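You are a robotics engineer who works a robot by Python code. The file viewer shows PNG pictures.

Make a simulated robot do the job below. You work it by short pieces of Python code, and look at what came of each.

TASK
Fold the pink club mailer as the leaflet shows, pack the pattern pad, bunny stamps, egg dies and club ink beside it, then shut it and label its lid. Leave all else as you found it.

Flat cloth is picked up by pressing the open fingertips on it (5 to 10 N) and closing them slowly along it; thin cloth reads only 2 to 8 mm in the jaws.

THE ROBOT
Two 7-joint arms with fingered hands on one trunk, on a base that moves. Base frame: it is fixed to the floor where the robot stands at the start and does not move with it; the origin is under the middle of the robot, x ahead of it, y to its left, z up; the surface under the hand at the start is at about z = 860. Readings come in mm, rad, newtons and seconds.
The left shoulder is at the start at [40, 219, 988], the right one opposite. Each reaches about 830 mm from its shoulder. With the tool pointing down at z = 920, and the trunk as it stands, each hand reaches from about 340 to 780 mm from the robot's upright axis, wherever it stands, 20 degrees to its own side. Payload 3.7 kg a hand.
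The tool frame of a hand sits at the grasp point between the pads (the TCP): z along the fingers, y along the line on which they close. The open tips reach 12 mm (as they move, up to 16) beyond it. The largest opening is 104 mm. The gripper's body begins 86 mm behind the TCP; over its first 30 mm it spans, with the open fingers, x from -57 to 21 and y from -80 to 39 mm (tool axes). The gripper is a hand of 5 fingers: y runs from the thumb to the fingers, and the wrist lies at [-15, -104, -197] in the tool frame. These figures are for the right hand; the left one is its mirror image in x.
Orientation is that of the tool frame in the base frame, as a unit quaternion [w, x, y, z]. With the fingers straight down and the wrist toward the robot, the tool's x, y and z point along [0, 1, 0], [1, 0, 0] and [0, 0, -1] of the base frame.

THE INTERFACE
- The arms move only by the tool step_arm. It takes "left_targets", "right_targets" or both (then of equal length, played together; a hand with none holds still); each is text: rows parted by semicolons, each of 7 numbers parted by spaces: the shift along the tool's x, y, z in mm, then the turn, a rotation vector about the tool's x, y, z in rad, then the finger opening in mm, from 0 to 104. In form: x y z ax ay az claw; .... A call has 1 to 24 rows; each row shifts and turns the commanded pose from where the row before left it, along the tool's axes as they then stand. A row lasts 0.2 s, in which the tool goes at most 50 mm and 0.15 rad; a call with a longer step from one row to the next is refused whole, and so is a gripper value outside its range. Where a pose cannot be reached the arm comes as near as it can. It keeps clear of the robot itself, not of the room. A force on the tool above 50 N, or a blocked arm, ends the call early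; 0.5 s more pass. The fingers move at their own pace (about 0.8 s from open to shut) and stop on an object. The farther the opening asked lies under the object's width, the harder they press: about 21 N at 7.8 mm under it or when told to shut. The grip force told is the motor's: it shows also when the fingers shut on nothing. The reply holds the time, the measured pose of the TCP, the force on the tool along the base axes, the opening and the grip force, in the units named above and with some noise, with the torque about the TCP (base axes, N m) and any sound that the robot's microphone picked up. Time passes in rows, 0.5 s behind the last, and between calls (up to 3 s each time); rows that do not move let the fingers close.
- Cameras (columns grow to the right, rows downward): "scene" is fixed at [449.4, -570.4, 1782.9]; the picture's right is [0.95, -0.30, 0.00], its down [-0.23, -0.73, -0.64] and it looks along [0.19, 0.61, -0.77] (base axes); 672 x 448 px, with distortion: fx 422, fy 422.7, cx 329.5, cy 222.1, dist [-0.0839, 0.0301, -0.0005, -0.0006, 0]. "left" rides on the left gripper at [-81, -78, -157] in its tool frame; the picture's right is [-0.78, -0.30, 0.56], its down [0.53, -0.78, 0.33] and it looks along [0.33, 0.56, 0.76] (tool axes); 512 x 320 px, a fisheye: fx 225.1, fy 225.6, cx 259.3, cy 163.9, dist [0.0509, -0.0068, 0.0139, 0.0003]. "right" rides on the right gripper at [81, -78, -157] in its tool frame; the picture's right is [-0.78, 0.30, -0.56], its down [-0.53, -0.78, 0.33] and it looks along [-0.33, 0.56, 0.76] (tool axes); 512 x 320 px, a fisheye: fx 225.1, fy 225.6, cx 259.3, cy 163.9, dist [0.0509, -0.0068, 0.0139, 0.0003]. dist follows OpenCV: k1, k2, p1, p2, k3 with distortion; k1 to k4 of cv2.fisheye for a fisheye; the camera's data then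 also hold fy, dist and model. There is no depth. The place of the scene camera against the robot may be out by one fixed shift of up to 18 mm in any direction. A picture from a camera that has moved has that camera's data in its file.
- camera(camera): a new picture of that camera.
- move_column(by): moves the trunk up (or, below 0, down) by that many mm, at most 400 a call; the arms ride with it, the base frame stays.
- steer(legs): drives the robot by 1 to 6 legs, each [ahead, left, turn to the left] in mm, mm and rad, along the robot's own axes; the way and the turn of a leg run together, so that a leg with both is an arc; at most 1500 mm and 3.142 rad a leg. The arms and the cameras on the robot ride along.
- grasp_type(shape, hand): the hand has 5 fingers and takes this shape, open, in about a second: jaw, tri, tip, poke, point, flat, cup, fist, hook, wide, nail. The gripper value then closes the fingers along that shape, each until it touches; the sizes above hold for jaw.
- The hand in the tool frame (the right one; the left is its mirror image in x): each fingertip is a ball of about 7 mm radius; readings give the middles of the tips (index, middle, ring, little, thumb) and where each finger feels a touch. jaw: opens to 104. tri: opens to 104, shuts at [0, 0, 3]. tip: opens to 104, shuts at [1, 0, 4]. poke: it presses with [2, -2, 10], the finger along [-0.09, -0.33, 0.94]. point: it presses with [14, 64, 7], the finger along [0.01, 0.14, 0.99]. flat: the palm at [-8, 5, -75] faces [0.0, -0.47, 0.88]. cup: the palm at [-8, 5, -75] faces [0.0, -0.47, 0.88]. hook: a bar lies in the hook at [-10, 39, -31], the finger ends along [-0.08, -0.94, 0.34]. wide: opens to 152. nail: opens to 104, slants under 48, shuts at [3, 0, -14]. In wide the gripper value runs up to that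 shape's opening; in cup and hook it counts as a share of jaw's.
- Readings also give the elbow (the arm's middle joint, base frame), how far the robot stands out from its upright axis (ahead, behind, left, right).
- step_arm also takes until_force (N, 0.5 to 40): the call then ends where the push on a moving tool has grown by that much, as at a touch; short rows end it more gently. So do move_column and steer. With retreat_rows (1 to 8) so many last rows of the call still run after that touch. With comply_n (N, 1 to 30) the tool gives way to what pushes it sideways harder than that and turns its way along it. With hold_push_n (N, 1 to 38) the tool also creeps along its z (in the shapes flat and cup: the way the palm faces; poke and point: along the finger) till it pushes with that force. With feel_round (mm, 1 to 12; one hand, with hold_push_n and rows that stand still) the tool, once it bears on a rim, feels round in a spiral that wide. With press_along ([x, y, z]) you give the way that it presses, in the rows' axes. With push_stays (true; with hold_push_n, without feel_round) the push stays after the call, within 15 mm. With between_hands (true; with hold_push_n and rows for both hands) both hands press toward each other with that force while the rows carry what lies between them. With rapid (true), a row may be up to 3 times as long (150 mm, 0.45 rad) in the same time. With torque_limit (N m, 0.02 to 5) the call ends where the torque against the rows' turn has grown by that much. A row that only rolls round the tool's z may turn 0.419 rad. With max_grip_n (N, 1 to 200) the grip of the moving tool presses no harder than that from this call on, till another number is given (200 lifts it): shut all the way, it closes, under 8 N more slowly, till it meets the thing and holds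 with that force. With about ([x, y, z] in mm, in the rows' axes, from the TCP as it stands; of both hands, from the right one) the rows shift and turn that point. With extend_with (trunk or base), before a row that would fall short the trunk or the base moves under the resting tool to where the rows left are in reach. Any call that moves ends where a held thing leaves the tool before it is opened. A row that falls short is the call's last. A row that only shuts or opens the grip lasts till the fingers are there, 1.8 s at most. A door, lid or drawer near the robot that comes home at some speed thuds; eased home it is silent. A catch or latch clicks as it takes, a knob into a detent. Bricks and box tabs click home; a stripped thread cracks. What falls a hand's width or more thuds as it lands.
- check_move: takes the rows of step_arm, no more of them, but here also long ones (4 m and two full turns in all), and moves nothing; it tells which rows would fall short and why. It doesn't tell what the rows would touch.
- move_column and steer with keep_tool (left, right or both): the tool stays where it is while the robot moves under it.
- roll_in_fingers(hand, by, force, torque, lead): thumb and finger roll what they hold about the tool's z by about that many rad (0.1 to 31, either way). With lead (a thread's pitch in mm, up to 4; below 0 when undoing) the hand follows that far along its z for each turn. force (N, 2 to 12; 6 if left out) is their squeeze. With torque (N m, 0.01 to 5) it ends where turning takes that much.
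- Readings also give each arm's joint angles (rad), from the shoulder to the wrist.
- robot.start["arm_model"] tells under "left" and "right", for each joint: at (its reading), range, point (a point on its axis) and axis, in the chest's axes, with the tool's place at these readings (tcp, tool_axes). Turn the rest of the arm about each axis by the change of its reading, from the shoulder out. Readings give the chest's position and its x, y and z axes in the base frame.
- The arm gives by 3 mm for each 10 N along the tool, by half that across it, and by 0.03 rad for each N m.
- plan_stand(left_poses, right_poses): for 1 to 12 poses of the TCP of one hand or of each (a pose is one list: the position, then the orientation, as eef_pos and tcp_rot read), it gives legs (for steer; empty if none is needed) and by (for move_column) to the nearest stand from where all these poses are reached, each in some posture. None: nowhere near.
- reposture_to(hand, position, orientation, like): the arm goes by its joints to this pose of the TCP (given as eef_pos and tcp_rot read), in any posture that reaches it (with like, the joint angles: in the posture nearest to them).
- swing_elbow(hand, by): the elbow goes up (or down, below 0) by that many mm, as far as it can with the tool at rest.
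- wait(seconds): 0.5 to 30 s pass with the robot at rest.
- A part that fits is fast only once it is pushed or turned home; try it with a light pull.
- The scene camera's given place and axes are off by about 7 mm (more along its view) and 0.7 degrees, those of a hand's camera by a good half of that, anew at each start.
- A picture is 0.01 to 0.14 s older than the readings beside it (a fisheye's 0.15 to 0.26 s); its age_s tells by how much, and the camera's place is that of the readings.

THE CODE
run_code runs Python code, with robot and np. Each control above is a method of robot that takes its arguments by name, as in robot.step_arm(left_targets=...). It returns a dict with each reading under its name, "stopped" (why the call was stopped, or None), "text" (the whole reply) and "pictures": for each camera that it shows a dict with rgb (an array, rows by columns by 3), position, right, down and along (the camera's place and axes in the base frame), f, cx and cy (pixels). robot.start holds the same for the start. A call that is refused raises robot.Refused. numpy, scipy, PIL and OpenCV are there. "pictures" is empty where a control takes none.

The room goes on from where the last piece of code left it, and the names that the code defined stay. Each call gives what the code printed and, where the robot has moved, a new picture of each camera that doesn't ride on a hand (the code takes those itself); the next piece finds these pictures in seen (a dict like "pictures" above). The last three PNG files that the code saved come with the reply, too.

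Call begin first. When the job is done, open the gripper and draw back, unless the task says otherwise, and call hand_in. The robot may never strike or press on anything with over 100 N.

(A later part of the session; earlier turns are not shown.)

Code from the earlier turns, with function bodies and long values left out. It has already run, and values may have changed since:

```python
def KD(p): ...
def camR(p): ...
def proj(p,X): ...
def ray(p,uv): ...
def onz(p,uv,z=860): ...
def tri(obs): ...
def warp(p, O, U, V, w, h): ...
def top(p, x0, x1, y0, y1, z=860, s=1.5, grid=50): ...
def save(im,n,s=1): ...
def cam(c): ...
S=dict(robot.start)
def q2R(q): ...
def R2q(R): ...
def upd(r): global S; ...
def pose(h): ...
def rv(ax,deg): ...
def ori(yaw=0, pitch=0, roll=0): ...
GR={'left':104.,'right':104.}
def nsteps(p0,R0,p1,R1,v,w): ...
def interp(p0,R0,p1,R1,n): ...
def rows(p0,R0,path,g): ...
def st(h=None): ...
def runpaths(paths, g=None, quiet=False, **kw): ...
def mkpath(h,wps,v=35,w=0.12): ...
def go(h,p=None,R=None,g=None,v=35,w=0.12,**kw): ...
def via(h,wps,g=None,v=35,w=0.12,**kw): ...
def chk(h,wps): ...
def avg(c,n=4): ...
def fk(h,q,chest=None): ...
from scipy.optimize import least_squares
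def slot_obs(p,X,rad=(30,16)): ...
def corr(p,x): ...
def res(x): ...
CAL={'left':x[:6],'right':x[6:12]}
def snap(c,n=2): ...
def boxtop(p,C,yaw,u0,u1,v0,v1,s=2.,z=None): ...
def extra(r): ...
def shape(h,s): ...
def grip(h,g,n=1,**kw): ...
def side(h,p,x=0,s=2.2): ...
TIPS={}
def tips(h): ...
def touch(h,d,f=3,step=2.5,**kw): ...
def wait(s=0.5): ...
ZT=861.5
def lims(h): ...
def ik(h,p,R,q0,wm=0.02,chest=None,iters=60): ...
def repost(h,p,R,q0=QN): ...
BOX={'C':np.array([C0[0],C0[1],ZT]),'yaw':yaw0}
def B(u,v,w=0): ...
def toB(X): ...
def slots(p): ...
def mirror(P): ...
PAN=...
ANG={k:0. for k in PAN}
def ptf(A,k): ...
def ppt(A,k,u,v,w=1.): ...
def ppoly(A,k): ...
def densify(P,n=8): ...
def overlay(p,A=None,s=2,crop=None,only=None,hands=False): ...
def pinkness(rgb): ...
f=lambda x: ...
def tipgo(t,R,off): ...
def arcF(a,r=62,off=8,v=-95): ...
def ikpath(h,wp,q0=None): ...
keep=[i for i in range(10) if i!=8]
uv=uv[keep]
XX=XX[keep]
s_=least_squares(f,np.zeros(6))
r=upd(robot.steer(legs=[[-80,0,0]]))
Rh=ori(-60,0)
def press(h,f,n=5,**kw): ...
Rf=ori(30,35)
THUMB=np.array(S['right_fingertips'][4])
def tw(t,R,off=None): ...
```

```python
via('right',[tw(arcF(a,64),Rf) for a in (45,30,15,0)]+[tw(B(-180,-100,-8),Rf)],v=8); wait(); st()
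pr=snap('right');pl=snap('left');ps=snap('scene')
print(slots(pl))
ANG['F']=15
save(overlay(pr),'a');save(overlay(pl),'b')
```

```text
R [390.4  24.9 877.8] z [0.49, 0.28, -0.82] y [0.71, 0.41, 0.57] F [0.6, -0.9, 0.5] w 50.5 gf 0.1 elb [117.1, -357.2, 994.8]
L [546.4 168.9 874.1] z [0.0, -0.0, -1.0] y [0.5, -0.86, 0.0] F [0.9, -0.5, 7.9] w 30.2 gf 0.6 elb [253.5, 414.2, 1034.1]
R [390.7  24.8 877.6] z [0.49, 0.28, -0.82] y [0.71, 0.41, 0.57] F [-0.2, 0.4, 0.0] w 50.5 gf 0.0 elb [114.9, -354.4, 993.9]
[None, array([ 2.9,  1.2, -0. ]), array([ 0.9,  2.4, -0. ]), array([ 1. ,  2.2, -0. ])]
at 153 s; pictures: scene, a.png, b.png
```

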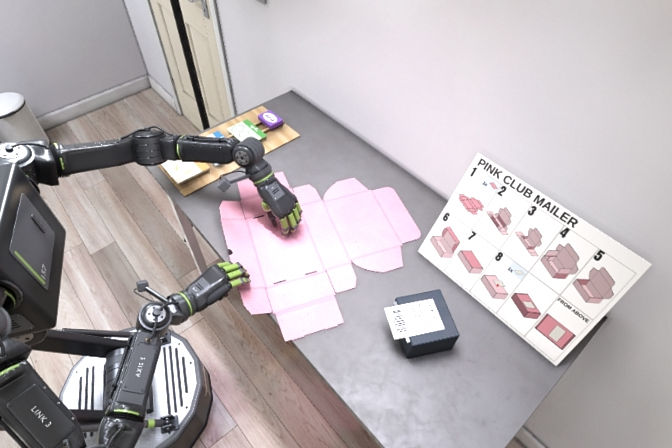

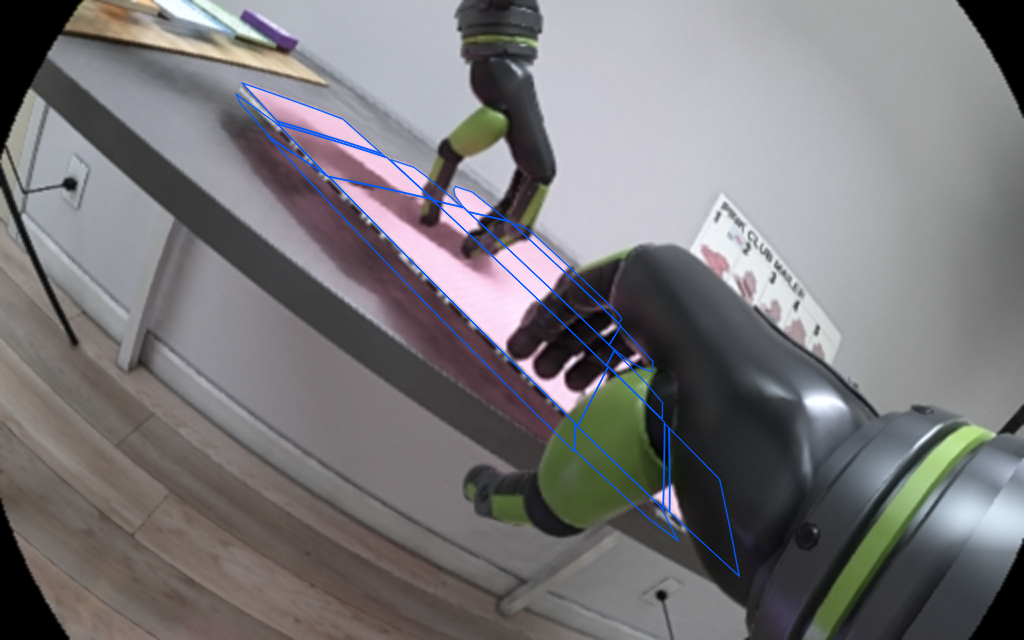

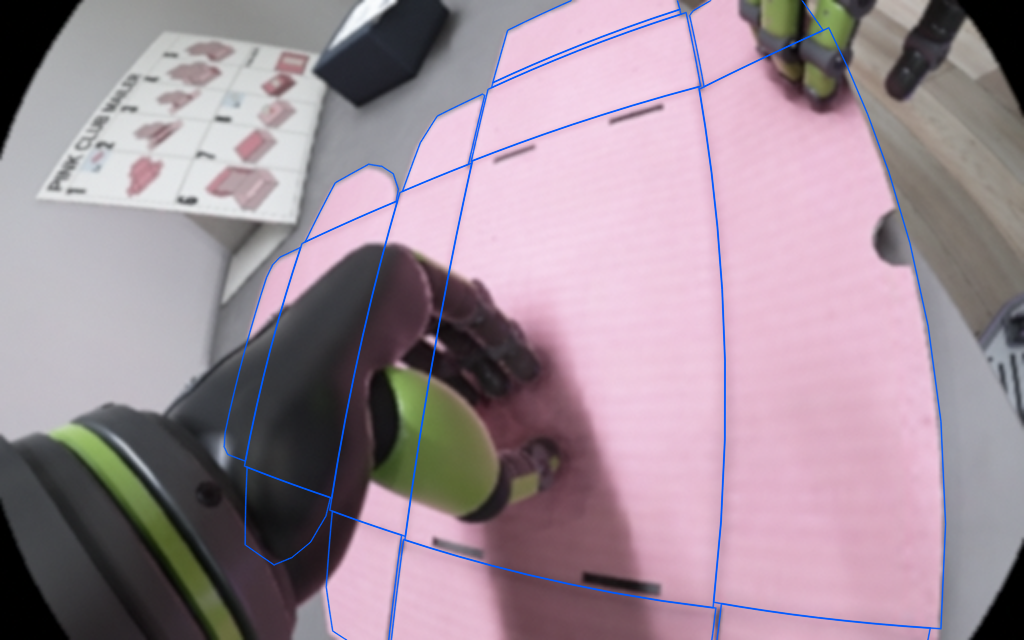

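```python
def handcaps(h,shape_,g):
    # capsules (a,b,r) in right-hand tool frame
    C=[((-15,-104,-197),(-15,-104,-197),48),((-15,-104,-197),(-15,-66,-143),36),((81,-82,-165),(81,-82,-165),24),((81,-82,-165),(20,-95,-180),10)]
    for xx in (6,-12,-30,-42): C.append(((xx*0.8-3,-45,-118),(xx,30,-78),16))
    def chain(P,r):
        for a,b,rr in zip(P[:-1],P[1:],r): C.append((a,b,rr))
    if shape_ in('jaw','tri','tip','wide'):
        t=(g-10)/94.
        L=lambda a,b:np.array(a)+(np.array(b,float)-a)*t
        fing=[L((40,-72),(42,-75)),L((45,-30),(62,-42)),L((30,-10),(66,-18)),L((12,4),(59,3))]
        curl=[(40,-72),(34,-27),(6,-30),(-5,-52)]
        for i,(xx,dz) in enumerate(((6,0),(-11,0),(-28,-4),(-43,-18))):
            cur=(shape_=='tip' and i>0) or (shape_=='tri' and i>1)
            f=curl if cur else fing
            chain([(xx,p[0],p[1]+(0 if cur else dz*k/3)) for k,p in enumerate(f)],(9,8,7))
        th=[L((-30,-92),(-30,-92)),L((-33,-60),(-40,-62)),L((-24,-20),(-52,-22)),L((-13,3),(-59,2))]
        chain([(xx,*p) for xx,p in zip((8,5,2,0),th)],(16,10,7.5))
    elif shape_=='flat':
        for x0,tp in zip((6,-11,-28,-43),TIPS['flat',None][:4]):
            a=np.array([x0,42,-75.]);tp=np.array(tp);chain([a,a+(tp-a)*0.5+[0,2,-2],a+(tp-a)*0.78+[0,1,-1],tp],(9,8,7))
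        chain([(15,-30,-95),(32,-2,-78),(42,30,-58),TIPS['flat',None][4]],(16,10,7.5))
    m=np.array([-1,1,1]) if h=='left' else np.ones(3)
    return [(np.array(a,float)*m,np.array(b,float)*m,r) for a,b,r in C]
def spheres(h,p,R,shape_=None,g=None):
    shape_=shape_ or S[h+'_shape']; g=GR[h] if g is None else g
    P=[];rr=[]
    for a,b,r in handcaps(h,shape_,g):
        n=max(1,int(np.linalg.norm(b-a)/5))
        for t in np.linspace(0,1,n+1): P.append(a+(b-a)*t);rr.append(r)
    return np.array(p)+np.array(P)@R.T,np.array(rr),np.array(P)
def hh(a,b):
    D=np.linalg.norm(a[0][:,None]-b[0][None],axis=2)-a[1][:,None]-b[1][None]; return round(D.min(),1)
from matplotlib.path import Path as MP
def pdist(sp,A,k):
    R,t=ptf(A,k); Q=(toB(sp[0])-t)@R; poly=np.array(PAN[k][3],float)
    ins=MP(poly).contains_points(Q[:,:2]); a=poly;b=np.roll(poly,-1,0);ab=b-a
    tt=np.clip(((Q[:,None,:2]-a)*ab).sum(2)/(ab*ab).sum(1),0,1)
    d2=np.linalg.norm(Q[:,None,:2]-(a+tt[...,None]*ab),axis=2).min(1); d2[ins]=0
    d=np.hypot(d2,Q[:,2]-1)-sp[1]-0.9; i=np.argmin(d); return d[i],sp[2][i]
def near(sp,A,thr=12):
    o=[]
    for k in PAN:
        d,w=pdist(sp,A,k)
        if d<thr: o.append('%s %.0f@%s'%(k,d,np.round(w).astype(int).tolist()))
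    return '; '.join(o)+' | low %.0f'%((sp[0][:,2]-sp[1]).min()-ZT)
BOX['C']=BOX['C']+np.array([1.3,2,0])
FT=np.array(TIPS['flat',None][1])
Rh=ori(-75,0);ph=B(-12,25,12.5);spl=spheres('left',ph,Rh,'jaw',30)
Rf=ori(15,-5)
for a in (20,45,70,90,115,125):
    A=dict(ANG,F=a);pp=tipgo(arcF(a,60,8,-60),Rf,FT);sp=spheres('right',pp,Rf,'flat')
    print(a,hh(sp,spl),'R:',near(sp,A),' L:',near(spl,A))
ikpath('right',[(tipgo(arcF(a,60,8,-60),Rf,FT),Rf) for a in (10,60,120)]);ikpath('left',[(ph,Rh)])
```

```text
Traceback (most recent call last):
  File "code24", line 34, in <module>
    from matplotlib.path import Path as MP
ModuleNotFoundError: No module named 'matplotlib'
at 153 s; pictures: none, as the robot has not moved
```

```python
def pdist(sp,A,k):
    R,t=ptf(A,k); Q=(toB(sp[0])-t)@R; poly=np.array(PAN[k][3],float)
    a=poly;b=np.roll(poly,-1,0);ab=b-a
    rel=Q[:,None,:2]-a; cr=ab[:,0]*rel[...,1]-ab[:,1]*rel[...,0]
    ins=(cr>=0).all(1)|(cr<=0).all(1)
    tt=np.clip((rel*ab).sum(2)/(ab*ab).sum(1),0,1)
    d2=np.linalg.norm(rel-tt[...,None]*ab,axis=2).min(1); d2[ins]=0
    d=np.hypot(d2,Q[:,2]-1)-sp[1]-0.9; i=np.argmin(d); return d[i],sp[2][i]
def near(sp,A,thr=12):
    o=[]
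    for k in PAN:
        d,w=pdist(sp,A,k)
        if d<thr: o.append('%s %.0f@%s'%(k,d,np.round(w).astype(int).tolist()))
    return '; '.join(o)+' | low %.0f'%((sp[0][:,2]-sp[1]).min()-ZT)
BOX['C']=BOX['C']+np.array([1.3,2,0])
FT=np.array(TIPS['flat',None][1])
Rh=ori(-75,0);ph=B(-12,25,12.5);spl=spheres('left',ph,Rh,'jaw',30)
Rf=ori(15,-5)
for a in (20,45,70,90,115,125):
    A=dict(ANG,F=a);pp=tipgo(arcF(a,60,8,-60),Rf,FT);sp=spheres('right',pp,Rf,'flat')
    print(a,hh(sp,spl),'R:',near(sp,A),' L:',near(spl,A))
ikpath('right',[(tipgo(arcF(a,60,8,-60),Rf,FT),Rf) for a in (10,60,120)]);ikpath('left',[(ph,Rh)])
```

```text
20 120.7 R: F -7@[-11, 92, -23]; FR 10@[-55, 66, -27] | low 7  L: base -0@[-6, 22, 4] | low 2
45 108.1 R: F -5@[-32, 89, -24] | low 31  L: base -0@[-6, 22, 4] | low 2
70 89.1 R: F -1@[-33, 92, -19] | low 48  L: base -0@[-6, 22, 4] | low 2
90 69.3 R: F 0@[-11, 100, -13] | low 54  L: base -0@[-6, 22, 4] | low 2
115 47.2 R: F 0@[-11, 100, -13] | low 52  L: base -0@[-6, 22, 4]; F 5@[-5, -34, -60] | low 2
125 38.9 R: F 0@[-11, 100, -13] | low 48  L: base -0@[-6, 22, 4]; F -1@[-5, -34, -60] | low 2
[308.1  39.8 860.4] [1.36, 0.65, -1.56, 2.26, 0.82, -1.47, 1.37] err 0.0 0.0 m 0.25 [ 218.1 -290.5 1064. ]
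[331.6  40.5 905.8] [1.54, 0.65, -1.57, 2.2, 1.0, -1.43, 1.33] err 0.0 0.0 m 0.32 [ 225.  -288.8 1110.4]
[391.6  42.4 913.8] [1.52, 0.6, -1.51, 1.97, 1.04, -1.37, 1.14] err 0.0 0.0 m 0.54 [ 232.3 -276.9 1106.3]
[531.  143.8 874. ] [1.28, 0.25, -1.07, 0.92, 1.54, -1.24, -0.8] err 0.0 0.0 m 0.66 [ 261.9  387.5 1039.8]
at 153 s; pictures: none, as the robot has not moved
```

```python
def hold(h,pos,R,f=20,up=100,g=None):
    go(h,np.array(pos)+[0,0,up],R,g=g,quiet=True)
    go(h,np.array(pos)+[0,0,7],R,quiet=True)
    press(h,f,n=7,push_stays=True)
def lift(h,dz=80,v=20,**kw):
    p,R=pose(h); return go(h,p+[0,0,dz],R,v=v,quiet=True,**kw)
p,R=pose('right');go('right',p+[-40,-10,20],quiet=True);lift('right',60)
shape('right','flat')
lift('left',30)
hold('left',B(-8,25,12.5),ori(-80,0),20,up=30)
Rf=ori(15,15)
via('right',[tw(B(-180,-60,60),Rf,FT),tw(B(-175,-60,10),Rf,FT),tw(B(-140,-60,12),Rf,FT)],v=15)
for angs in ([30,45,60],[75,90],[100,113]):
    via('right',[tw(arcF(a,61,8,-60),Rf,FT) for a in angs],v=8,quiet=True); wait(); st()
ANG['F']=113
save(overlay(snap('right')),'a');save(overlay(snap('left')),'b')
```

```text
>> stopped in row 2 (left hand): the held thing left the tool; the commanded pose is now the measured one
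  STOPPED stopped in row 2 (left hand): the held thing left the tool; the commanded pose is now the measured one
L [534.8 142.8 875.6] z [0.01, 0.0, -1.0] y [0.17, -0.98, -0.0] F [1.6, 2.1, 19.4] w 29.4 gf 0.0 elb [262.7, 373.1, 1046.3]
  >> right hand out of reach, approached as far as the arm can: row 2 (row 2: joint 4 at its end (1 is at the shoulder); short by 14.0 mm and 0.052 rad)
R [341.7  19.  946.4] z [0.47, 0.26, -0.85] y [0.75, 0.4, 0.53] F [-0.4, 0.1, 0.1] w 96.1 gf 0.2 elb [114.9, -371.6, 1031.2]
L [535.3 142.5 875.1] z [0.0, -0.01, -1.0] y [0.18, -0.98, 0.01] F [0.4, 0.7, 19.0] w 32.2 gf 0.1 elb [266.7, 368.3, 1042.1]
R [339.3  41.4 871.6] z [0.25, 0.06, -0.97] y [0.93, 0.24, 0.26] F [1.1, -0.1, 0.1] w 96.1 gf 0.1 elb [176.6, -297.2, 987.3]
L [536.5 145.  877. ] z [0.01, 0.0, -1.0] y [0.18, -0.98, 0.0] F [-0.6, 1.5, 20.4] w 28.0 gf 0.1 elb [266.3, 371.8, 1043.4]
R [367.2  43.1 883.9] z [0.25, 0.07, -0.97] y [0.93, 0.25, 0.26] F [-1.0, -0.7, -0.5] w 96.1 gf 0.2 elb [183.6, -296.4, 994.2]
L [536.5 145.  874.6] z [0.01, 0.0, -1.0] y [0.18, -0.98, 0.0] F [-1.0, 4.6, 20.9] w 30.1 gf 0.0 elb [265.4, 370.7, 1043.1]
R [394.2  45.8 882. ] z [0.25, 0.07, -0.97] y [0.93, 0.25, 0.26] F [-0.5, -0.3, -0.4] w 96.1 gf 0.2 elb [189.7, -292.2, 996.7]
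at 170 s; pictures: scene, a.png, b.png
```

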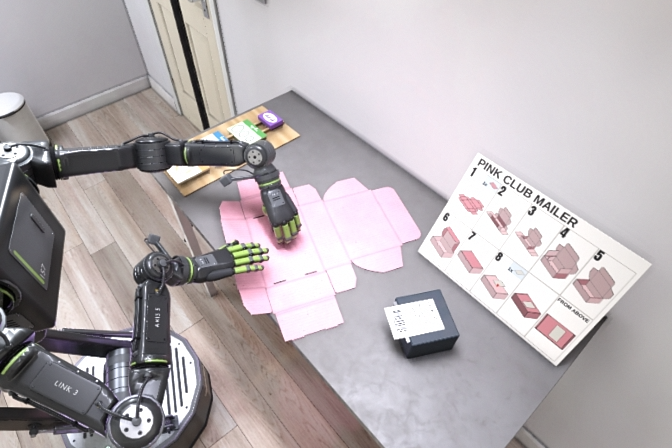

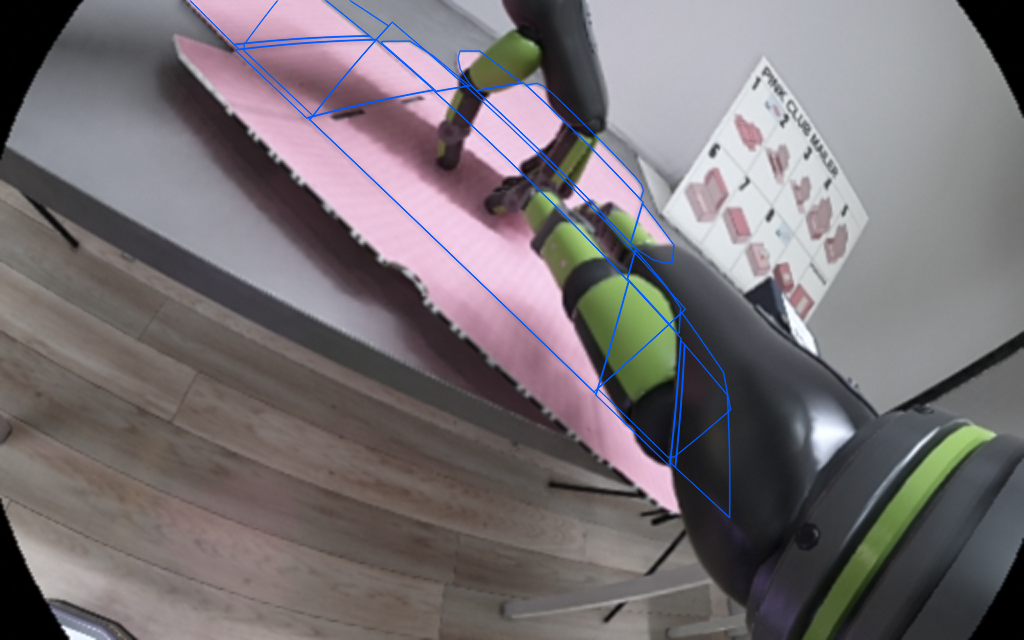

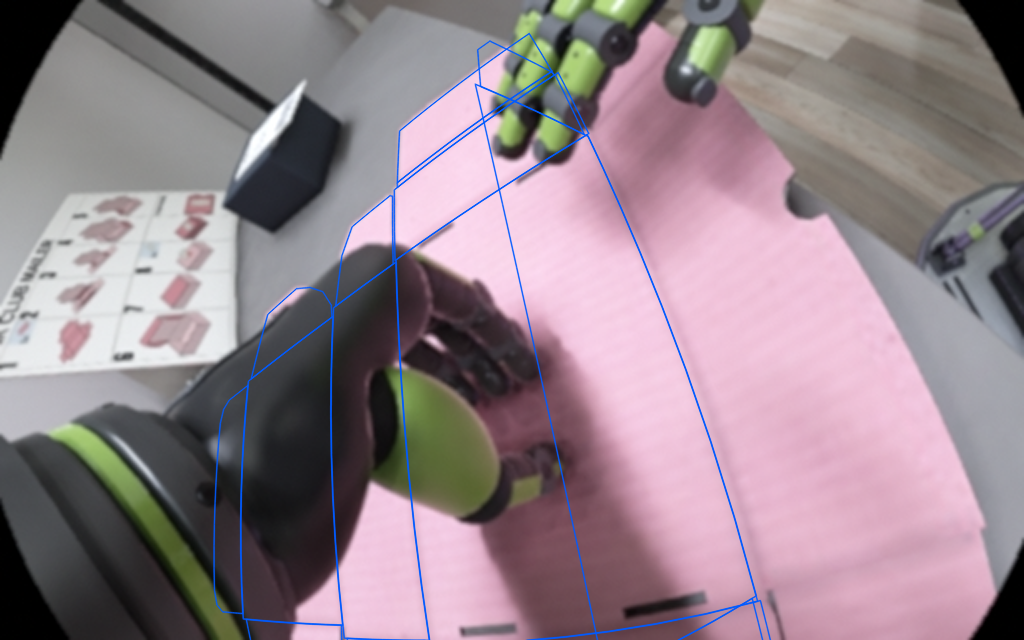

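```python
class Short(Exception): pass
def runpaths(paths,g=None,quiet=False,ok=False,**kw):
    rw={}
    for h,pa in paths.items():
        gg=GR[h] if (g is None or h not in g) else g[h]
        rw[h]=rows(*pose(h),pa,gg); GR[h]=gg[-1] if hasattr(gg,'__len__') else gg
    n=len(next(iter(rw.values())))
    for i in range(0,n,24):
        r=upd(robot.step_arm(**{h+'_targets':'; '.join(rw[h][i:i+24]) for h in rw},**kw))
        expected=r['stopped'] and 'as much as was asked' in r['stopped']
        if not expected: extra(r)
        if 'out of reach' in r['text'] and not ok: st(); raise Short('fell short')
        if r['stopped']:
            if expected: print('  (touch: %s)'%r['stopped'][:22]); 
            elif 'held thing left' in r['stopped'] and ok=='lift': pass
            elif not ok: st(); raise Short(r['stopped'])
            break
    if not quiet:
        for h in paths: st(h)
    return r
def lift(h,dz=80,v=20,**kw):
    p,R=pose(h); r=go(h,p+[0,0,dz],R,v=v,quiet=True,ok='lift',**kw)
    if r['stopped'] and 'held thing left' in r['stopped']: r=go(h,p+[0,0,dz],R,v=v,quiet=True,**kw)
    return r
for o in [(0,15),(-10,10),(40,15),(30,10)]:
    Rf=ori(*o);print(o)
    wp=[tw(B(-150,-60,70),Rf,FT),tw(B(-168,-60,45),Rf,FT),tw(B(-168,-60,10),Rf,FT),tw(B(-140,-60,12),Rf,FT),tw(arcF(60,61,8,-60),Rf,FT),tw(arcF(115,61,8,-60),Rf,FT)]
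    ikpath('right',wp[1:3]);chk('right',wp)
```

```text
(0, 15)
[284.7  65.3 867.7] [0.42, 0.23, -1.01, 2.42, -0.31, -1.94, 0.88] err 0.0 0.0 m 0.07 [  95.2 -168.7  839.4]
[284.7  65.3 832.7] [0.08, 0.1, -0.82, 2.36, -0.52, -1.67, 0.62] err 0.0 0.0 m 0.15 [  -2.1 -127.7  805.7]
every row is in reach
right fingertips at the last pose, as now bent (base frame): [[478.0, 79.0, 932.0], [489.0, 56.0, 930.0], [481.0, 34.0, 931.0], [455.0, 12.0, 937.0], [435.0, 108.0, 943.0]]
(-10, 10)
[285.1  81.8 876. ] [1.58, 0.23, -1.86, 2.3, 0.76, -1.88, 2.23] err 0.0 0.0 m 0.12 [ 271.6 -166.5 1119.3]
[285.1  81.8 841. ] [1.35, 0.27, -1.81, 2.26, 0.53, -1.96, 2.1] err 0.0 0.0 m 0.05 [ 261.  -178.  1048.8]
every row is in reach
right fingertips at the last pose, as now bent (base frame): [[483.0, 80.0, 932.0], [490.0, 55.0, 929.0], [478.0, 35.0, 932.0], [449.0, 18.0, 940.0], [447.0, 116.0, 947.0]]
(40, 15)
[299.3   3.  867.7] [0.74, 1.04, -1.05, 2.43, 0.61, -0.96, 0.69] err 0.0 0.0 m 0.08 [  84.3 -376.9  997.1]
[299.3   3.  832.7] [0.55, 0.99, -0.97, 2.38, 0.53, -0.92, 0.62] err 0.0 0.0 m 0.13 [  65.5 -369.2  966.9]
every row is in reach
right fingertips at the last pose, as now bent (base frame): [[465.0, 69.0, 932.0], [488.0, 59.0, 929.0], [496.0, 36.0, 931.0], [490.0, 3.0, 937.0], [413.0, 64.0, 943.0]]
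(30, 10)
[289.   15.9 876. ] [0.93, 0.91, -1.2, 2.49, 0.54, -1.29, 0.98] err 0.0 0.0 m 0.02 [ 130.7 -350.7  999.8]
[289.   15.9 841. ] [0.72, 0.88, -1.13, 2.44, 0.42, -1.25, 0.9] err 0.0 0.0 m 0.07 [ 107.2 -345.7  964.1]
every row is in reach
right fingertips at the last pose, as now bent (base frame): [[468.0, 73.0, 932.0], [489.0, 58.0, 929.0], [493.0, 35.0, 932.0], [482.0, 4.0, 939.0], [417.0, 77.0, 947.0]]
at 170 s; pictures: scene
```

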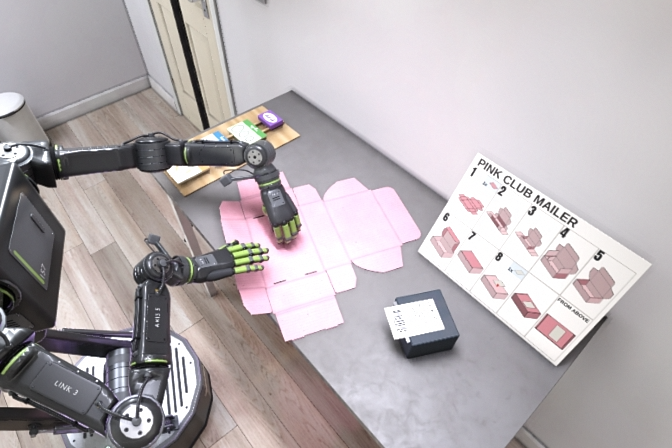

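```python
Rf=ori(0,15)
via('right',[tw(B(-150,-60,60),Rf,FT),tw(B(-170,-60,42),Rf,FT),tw(B(-170,-60,10),Rf,FT),tw(B(-140,-60,12),Rf,FT)],v=15)
for angs in ([30,45,60],[75,90],[100,113]):
    via('right',[tw(arcF(a,61,8,-60),Rf,FT) for a in angs],v=8,quiet=True); wait(); st()
ANG['F']=113
save(overlay(snap('right')),'a');save(overlay(snap('left')),'b')
```

```text
R [311.   65.4 835.9] z [0.26, 0.0, -0.97] y [0.97, 0.0, 0.26] F [-0.7, -0.1, -1.0] w 96.1 gf 0.0 elb [197.1, -237.5, 945.8]
L [535.3 143.5 874.7] z [0.01, -0.0, -1.0] y [0.17, -0.98, 0.0] F [-1.0, 1.3, 19.6] w 30.7 gf 0.0 elb [265.3, 367.5, 1041.9]
R [337.5  66.5 871.2] z [0.26, 0.0, -0.97] y [0.97, -0.0, 0.26] F [-2.5, 0.1, -2.7] w 96.1 gf 0.1 elb [208.6, -231.3, 969.2]
L [534.9 144.1 875.7] z [0.01, 0.0, -1.0] y [0.17, -0.98, -0.0] F [0.0, 2.4, 20.7] w 30.5 gf 0.1 elb [265.5, 367.7, 1044.7]
R [367.4  66.9 887. ] z [0.26, -0.0, -0.96] y [0.96, -0.0, 0.26] F [0.5, -0.3, 0.1] w 0.0 gf 0.0 elb [220.5, -230.3, 980.0]
L [537.4 144.7 874.8] z [0.01, 0.0, -1.0] y [0.18, -0.98, -0.0] F [0.7, 2.1, 19.9] w 28.5 gf 0.1 elb [263.8, 369.6, 1045.4]
R [392.8  69.2 882.3] z [0.26, 0.0, -0.97] y [0.97, -0.0, 0.26] F [-0.5, 0.5, -0.1] w 0.0 gf 0.1 elb [218.1, -233.6, 980.3]
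at 181 s; pictures: scene, a.png, b.png
```

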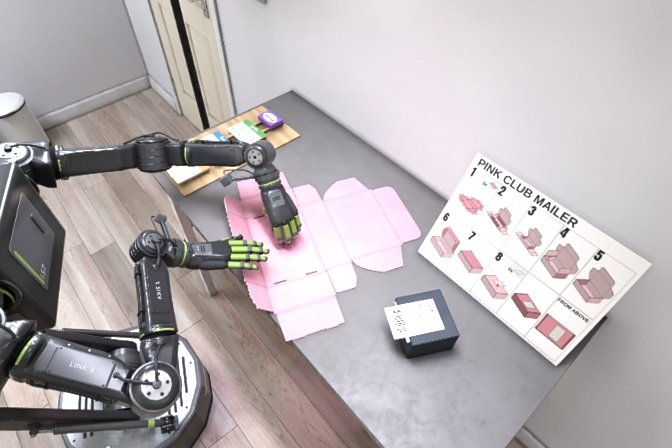

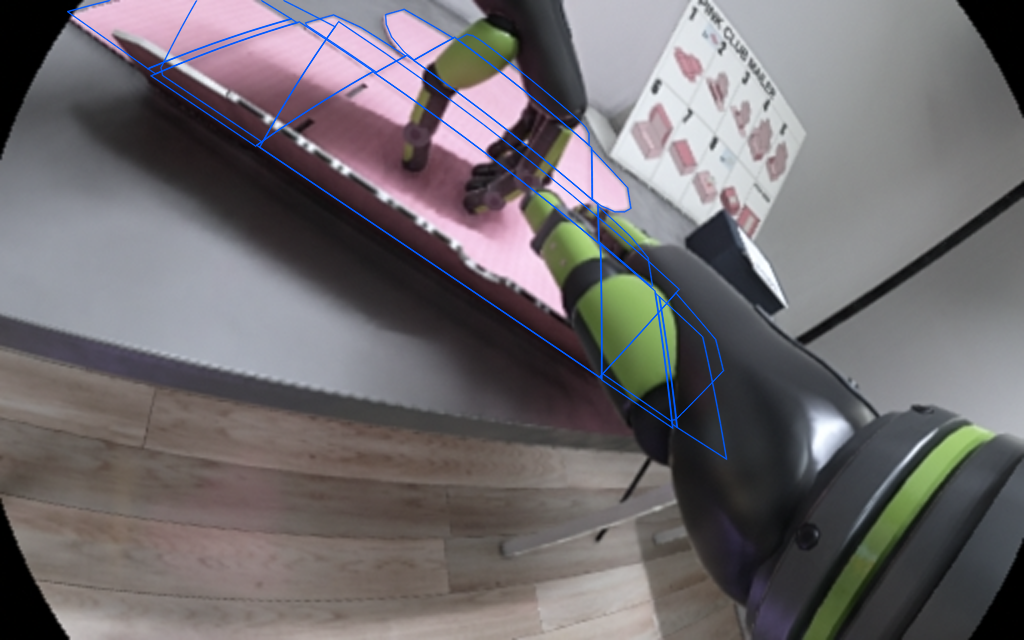

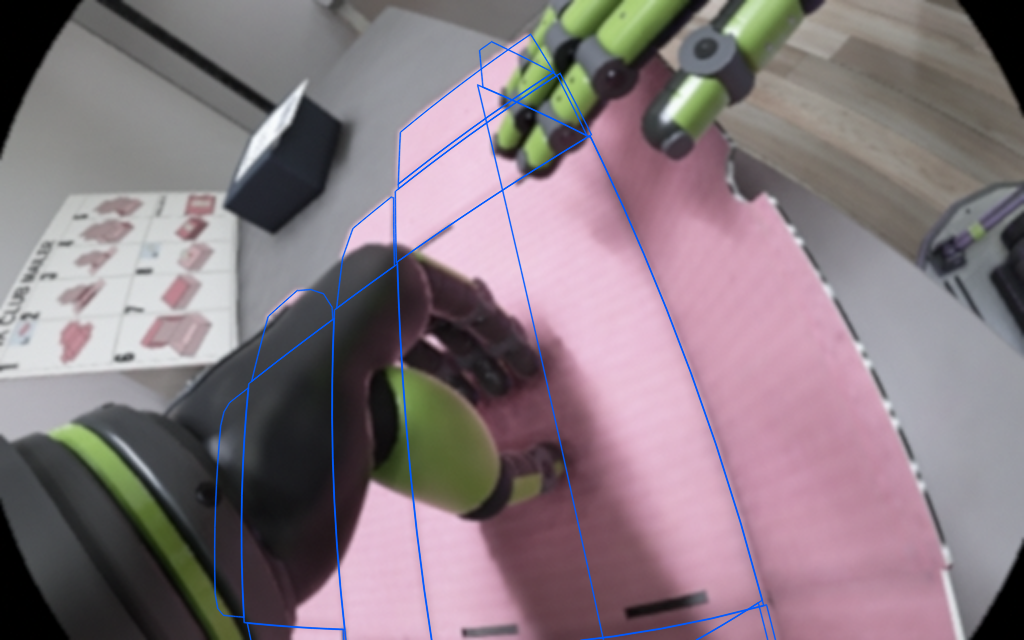

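```python
print(S['right_fingertips'],TIPS['flat',None]);print(toB(tips('right')))
pl=snap('left');pr=snap('right')
ANG['F']=42
save(overlay(pr),'a');save(overlay(pl),'b');print(slots(pl))
```

```text
[[12.0, 96.9, -25.6], [-11.6, 105.9, -19.1], [-33.4, 98.3, -23.1], [-55.1, 74.8, -35.6], [39.9, 56.2, -46.6]] [[11.0, 94.2, -23.3], [-11.2, 99.8, -13.4], [-32.6, 92.5, -19.3], [-54.7, 65.5, -27.2], [46.5, 53.4, -45.9]]
[[ -64.9  -36.1   70.3]
 [ -55.3  -60.    66.3]
 [ -64.3  -81.6   68.1]
 [ -90.9 -102.5   74.2]
 [-108.8   -6.9   80.3]]
[None, None, None, None]
at 181 s; pictures: a.png, b.png
```

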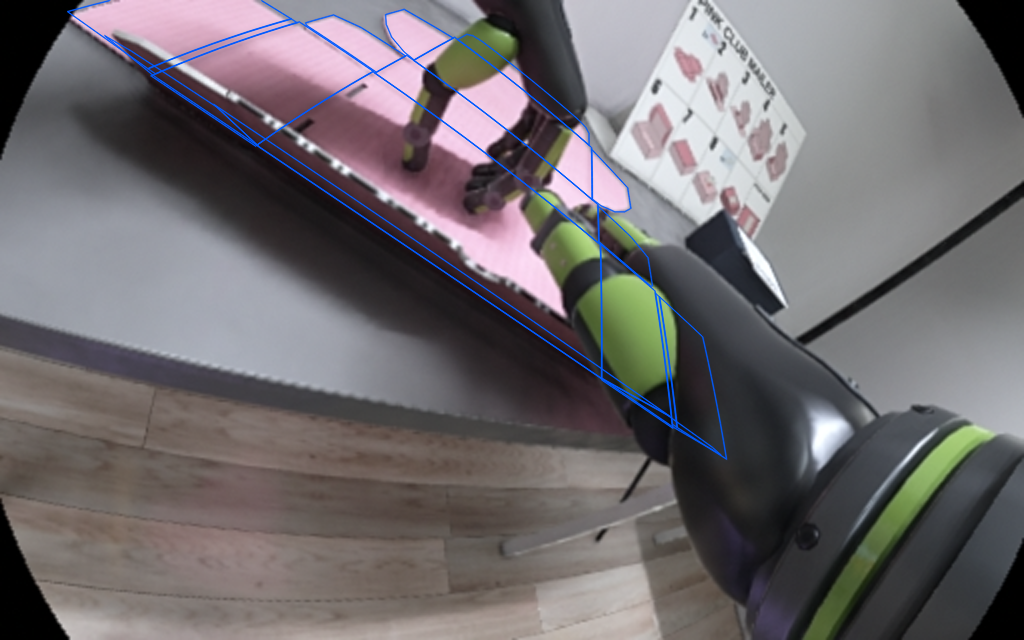

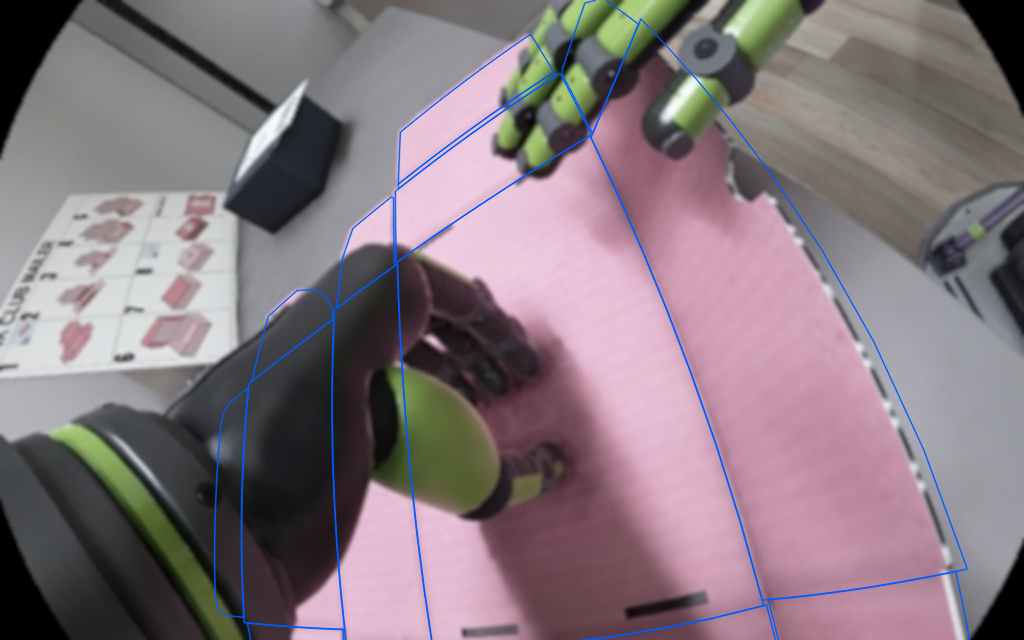

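```python
TIPS['flat',None]=S['right_fingertips'];FT=np.array(S['right_fingertips'][1])
via('right',[tw(B(-120,-60,80),Rf,FT),tw(B(-150,-60,70),Rf,FT),tw(B(-150,-60,32),Rf,FT)],v=15,quiet=True)
for angs in ([45,60,75],[90],[100,113]):
    via('right',[tw(arcF(a,52,8,-60),Rf,FT) for a in angs],v=8,quiet=True); wait(); st(); print(toB(tips('right'))[1])
ANG['F']=113
save(overlay(snap('right')),'a');save(overlay(snap('left')),'b')
```

```text
L [535.5 141.8 873.8] z [0.01, -0.01, -1.0] y [0.17, -0.98, 0.01] F [1.4, 0.5, 18.9] w 30.3 gf 0.0 elb [264.4, 367.6, 1041.9]
R [349.6  68.7 865.9] z [0.26, -0.0, -0.97] y [0.97, -0.0, 0.26] F [-3.9, -0.6, -1.1] w 0.0 gf 0.0 elb [210.9, -233.5, 973.1]
[-98.6 -57.9  49.3]
L [536.9 142.9 875.4] z [0.01, -0.0, -1.0] y [0.17, -0.98, 0.0] F [2.5, 1.5, 20.6] w 28.2 gf 0.0 elb [264.9, 371.9, 1043.5]
R [364.6  69.  870. ] z [0.26, 0.01, -0.97] y [0.97, 0.0, 0.26] F [-3.8, 0.2, -1.1] w 0.0 gf 0.1 elb [211.8, -235.6, 977.0]
[-84.5 -57.6  60.4]
L [535.4 143.2 873.8] z [0.01, 0.0, -1.0] y [0.18, -0.98, -0.0] F [0.7, 0.4, 19.6] w 30.1 gf 0.1 elb [264.9, 371.9, 1043.5]
R [384.6  68.8 867.1] z [0.27, -0.0, -0.96] y [0.96, -0.0, 0.27] F [-3.1, -0.3, 0.8] w 0.0 gf 0.0 elb [213.1, -232.2, 977.4]
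[-62.6 -59.5  55.2]
at 189 s; pictures: scene, a.png, b.png
```

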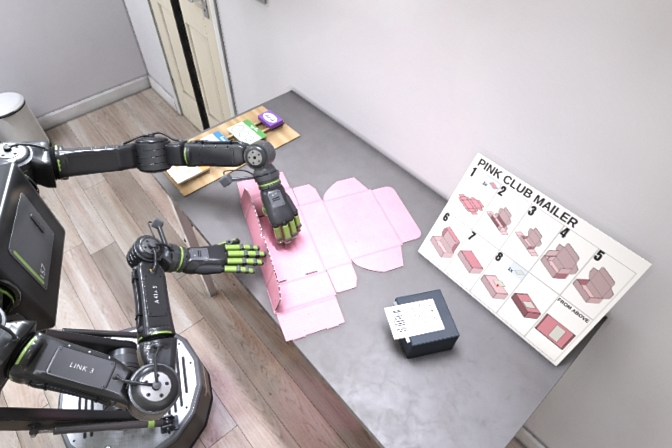

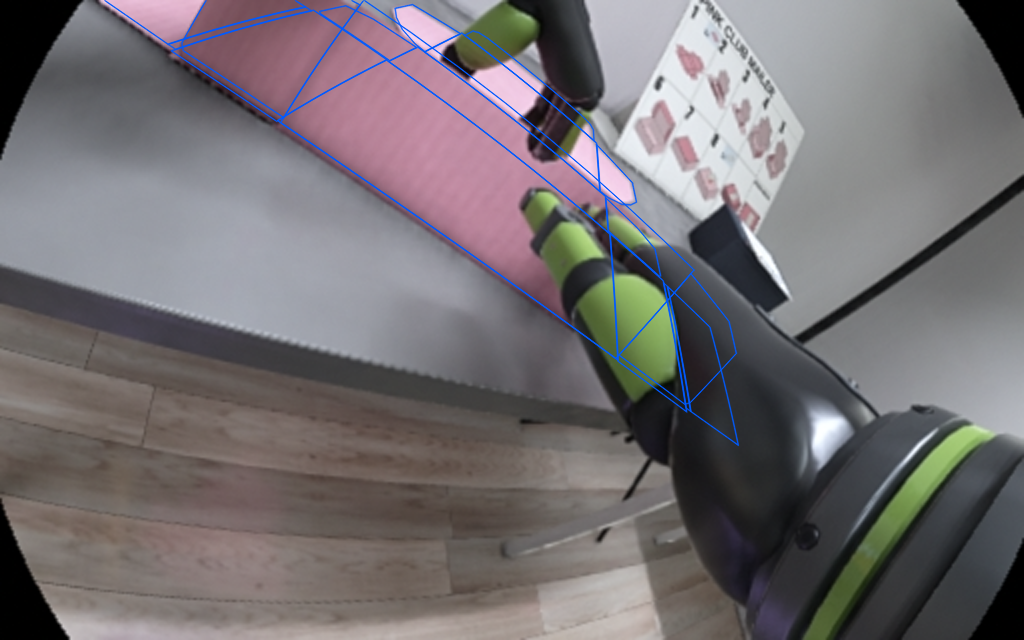

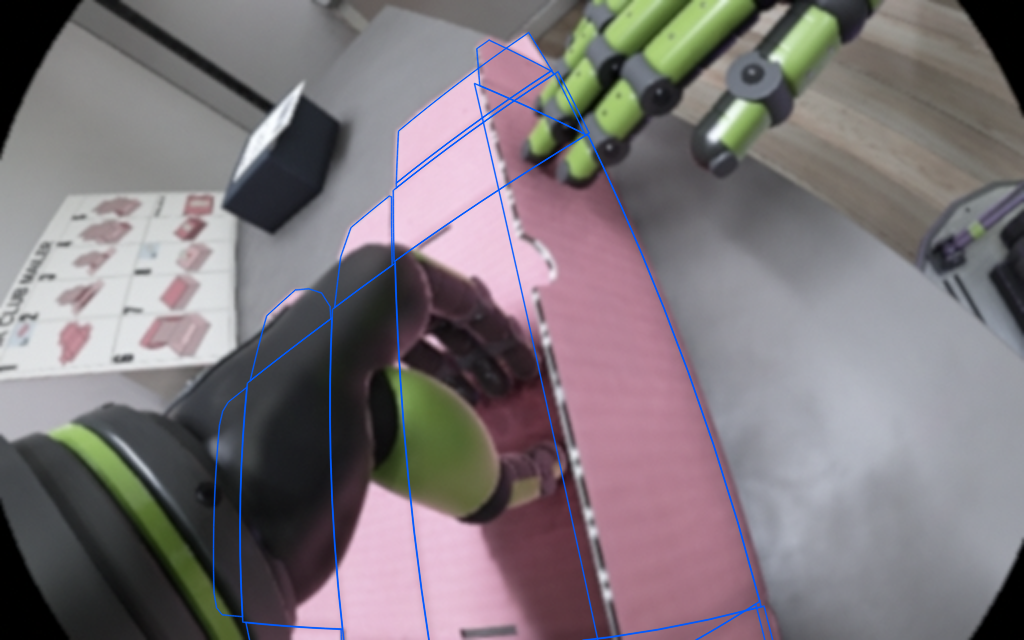

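```python
via('right',[tw(arcF(a,52,8,-60),Rf,FT) for a in (90,70)]+[tw(B(-130,-60,70),Rf,FT)],v=8,quiet=True); wait(1)
ANG['F']=88
pl=snap('left');pr=snap('right')
save(overlay(pr),'a');save(overlay(pl),'b')
```

```text
at 193 s; pictures: scene, a.png, b.png
```

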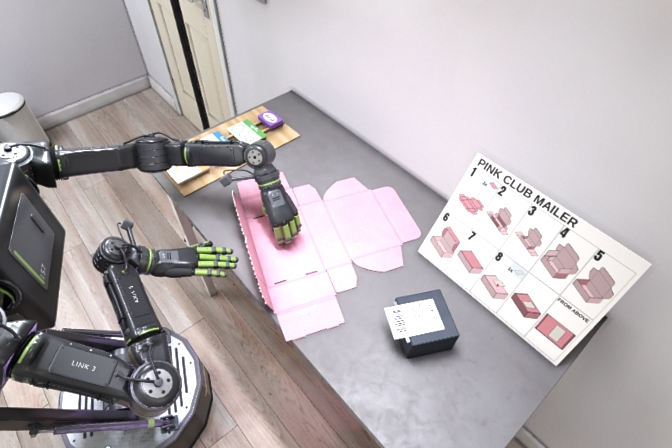

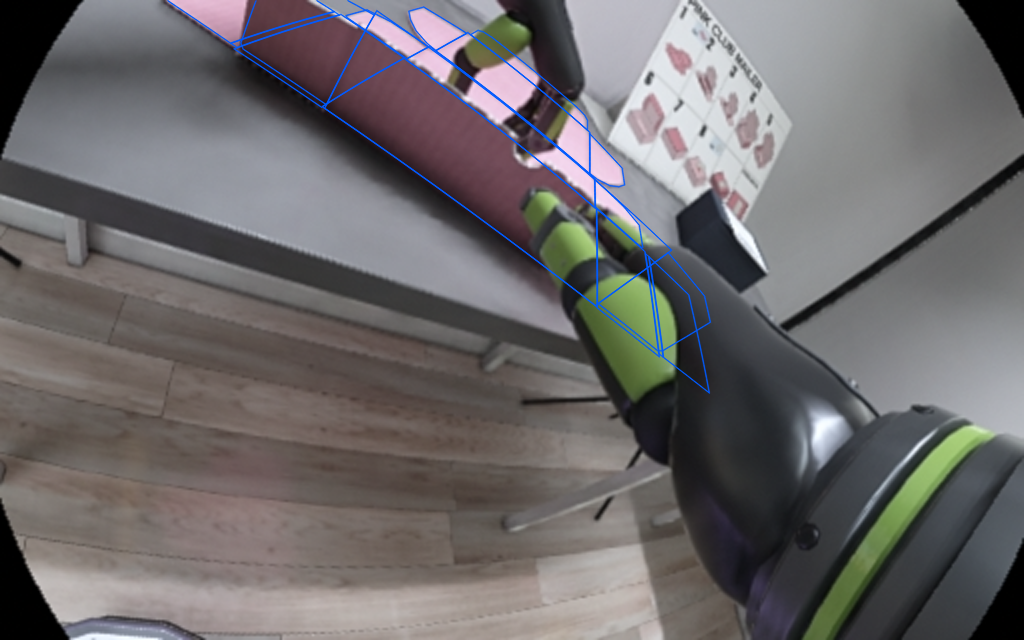

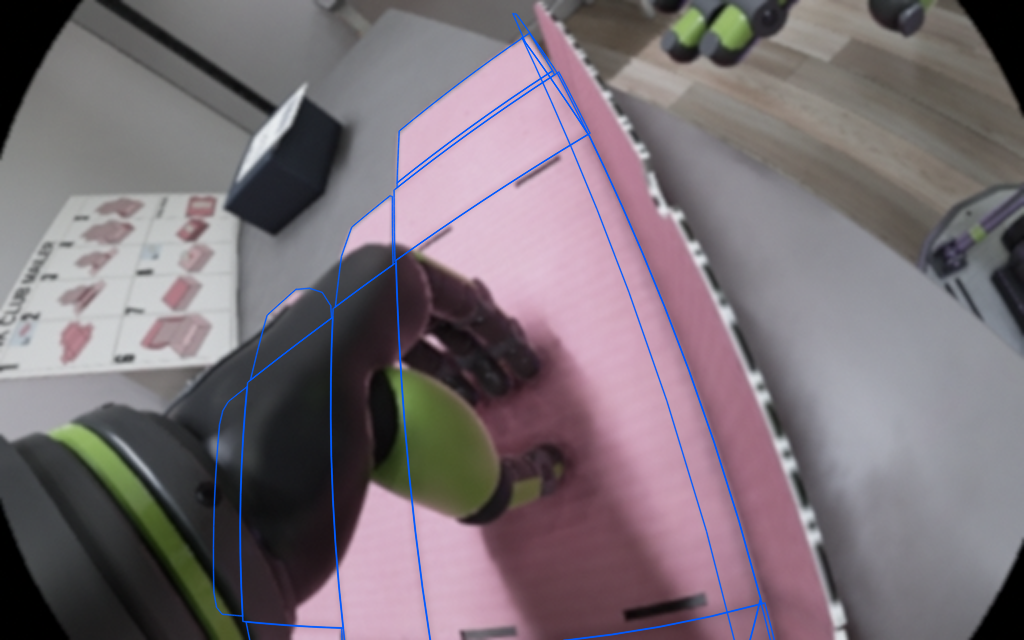

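```python
def fitp(obs,free,A=None,s=2,apply=True):
    # obs: (pic,panel,(u,v) or ((u,v),(u,v)) edge, pixel in s-times picture[,crop origin, scale])
    A=dict(ANG if A is None else A); C=BOX['C'].copy(); y=BOX['yaw']
    def setp(x):
        for k,v in zip(free,x):
            if k=='x': BOX['C']=np.array([v,BOX['C'][1],BOX['C'][2]])
            elif k=='y': BOX['C']=np.array([BOX['C'][0],v,BOX['C'][2]])
            elif k=='yaw': BOX['yaw']=v
            else: A[k]=v
    def f(x):
        setp(x);o=[]
        for ob in obs:
            p,k,uv,px=ob[:4]; org,sc=(ob[4],ob[5]) if len(ob)>4 else ((0,0),s)
            px=(np.array(px,float)+0.5)/sc-0.5+org
            if hasattr(uv[0],'__len__'):
                a,b=ppt(A,k,*uv[0]),ppt(A,k,*uv[1]);n=np.cross(a-p['position'],b-p['position']);n/=np.linalg.norm(n)
                o.append(ray(p,px)[0]@n*p['f'])
            else: o+=list(proj(p,ppt(A,k,*uv))[0]-px)
        return np.array(o)
    x0=[{'x':C[0],'y':C[1],'yaw':y}.get(k,A.get(k)) for k in free]
    r=least_squares(f,x0);setp(r.x);print(dict(zip(free,r.x.round(1).tolist())),'res',r.fun.round(1).tolist())
    if apply: ANG.update(A)
    else: BOX['C']=C;BOX['yaw']=y
FE=((-150.5,-100),(-150.5,100))
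fitp([(pl,'F',FE,(797,500)),(pl,'F',FE,(720,308))],['F'])
wait(10);pl2=snap('left');save(overlay(pl2),'b')
```

```text
{'F': 72.9} res [-0.4, 0.5]
at 203 s; pictures: scene, b.png
```

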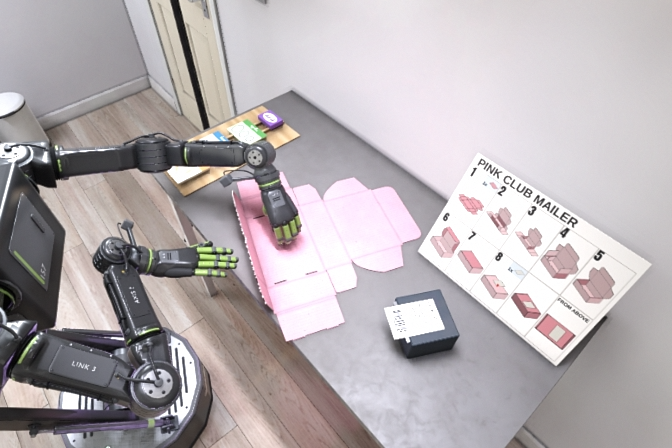

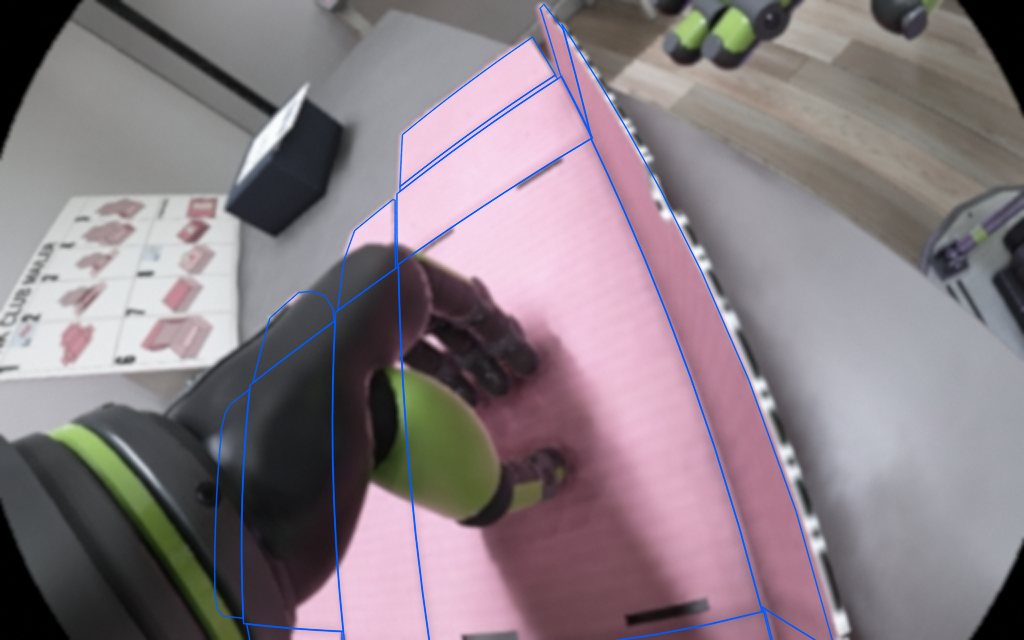

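```python
ANG['F']=72
go('right',B(-230,-200,200),ori(20,10),quiet=True)
shape('right','jaw');grip('right',30,2)
lift('left',140)
r=upd(robot.steer(legs=[[150,0,0]]));extra(r);print(S['robot x, y, heading'],S['chest position'])
shape('left','nail');grip('left',44,3);wait(1);print(S['left_fingertips'])
NT=np.array(S['left_fingertips'][4])
for o in [(-70,6),(-55,6),(-85,6)]:
    Rn=ori(*o); wp=[tw(B(240,195,60),Rn,NT),tw(B(240,195,8),Rn,NT),tw(B(240,155,8),Rn,NT),tw(B(195,155,120),Rn,NT)]
    ikpath('left',wp)
ikpath('right',[(B(20,-10,12),ori(60,0))])
st()
```

```text
[68.5, 106.5, 0.003] [72.9, 107.4, 1119.9]
[[-1.4, 28.8, -13.8], [9.7, -3.7, -46.6], [24.4, -7.3, -55.0], [36.1, -8.8, -61.3], [-1.2, -28.8, -15.1]]
[789.3 293.3 909.5] [1.41, 0.25, -0.78, 0.33, 1.5, -1.39, -1.27] err 42.4 0.026 m 0.3 [ 429.5  355.9 1117.4]
[789.3 293.3 857.5] [1.32, 0.24, -0.71, 0.33, 1.44, -1.34, -1.33] err 47.3 0.03 m 0.3 [ 428.3  355.3 1092.2]
[790.5 253.3 857.5] [1.32, 0.17, -0.69, 0.33, 1.39, -1.31, -1.28] err 44.6 0.03 m 0.3 [ 429.5  336.  1091.7]
[745.5 252.  969.5] [1.49, 0.21, -0.74, 0.38, 1.46, -1.45, -1.14] err 0.0 0.0 m 0.34 [ 426.7  376.1 1111.4]
[796.1 297.2 909.5] [1.4, 0.24, -0.71, 0.33, 1.37, -1.24, -1.06] err 19.8 0.013 m 0.3 [ 429.6  355.  1117.5]
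[796.1 297.2 857.5] [1.31, 0.22, -0.64, 0.33, 1.32, -1.18, -1.11] err 24.8 0.017 m 0.3 [ 428.3  354.5 1091.5]
[797.3 257.3 857.5] [1.31, 0.16, -0.64, 0.33, 1.28, -1.15, -1.06] err 22.1 0.015 m 0.3 [ 429.5  334.7 1091.4]
[752.3 255.9 969.5] [1.4, 0.36, -0.88, 0.75, 1.47, -1.27, -0.71] err 0.0 0.0 m 0.71 [ 413.7  420.7 1083.3]
[781.6 291.3 909.5] [1.43, 0.26, -0.82, 0.33, 1.56, -1.55, -1.47] err 63.3 0.044 m 0.3 [ 429.5  356.  1119.8]
[781.6 291.3 857.5] [1.34, 0.25, -0.77, 0.33, 1.5, -1.5, -1.52] err 67.9 0.048 m 0.3 [ 428.5  355.2 1095.1]
[782.8 251.3 857.5] [1.33, 0.18, -0.74, 0.33, 1.46, -1.47, -1.48] err 65.5 0.047 m 0.3 [ 429.7  336.4 1094.1]
[737.8 250.  969.5] [1.5, 0.18, -0.66, 0.33, 1.42, -1.62, -1.36] err 19.3 0.017 m 0.3 [ 429.3  340.9 1150. ]
[564.1 109.8 873.5] [1.24, 0.48, -1.28, 1.69, 1.22, -1.09, 0.11] err 0.0 0.0 m 0.82 [ 386.8 -243.8 1028.7]
L [ 685.8  142.5 1002.3] z [-0.0, 0.0, -1.0] y [0.18, -0.98, -0.0] F [-0.4, 1.3, 0.8] w 43.9 gf 0.1 elb [424.9, 366.1, 1106.8]
R [ 469.9  -88.6 1061. ] z [0.16, 0.06, -0.99] y [0.93, 0.33, 0.17] F [-0.5, 0.5, 0.5] w 30.4 gf 0.1 elb [259.6, -388.1, 1093.8]
at 216 s; pictures: scene
```

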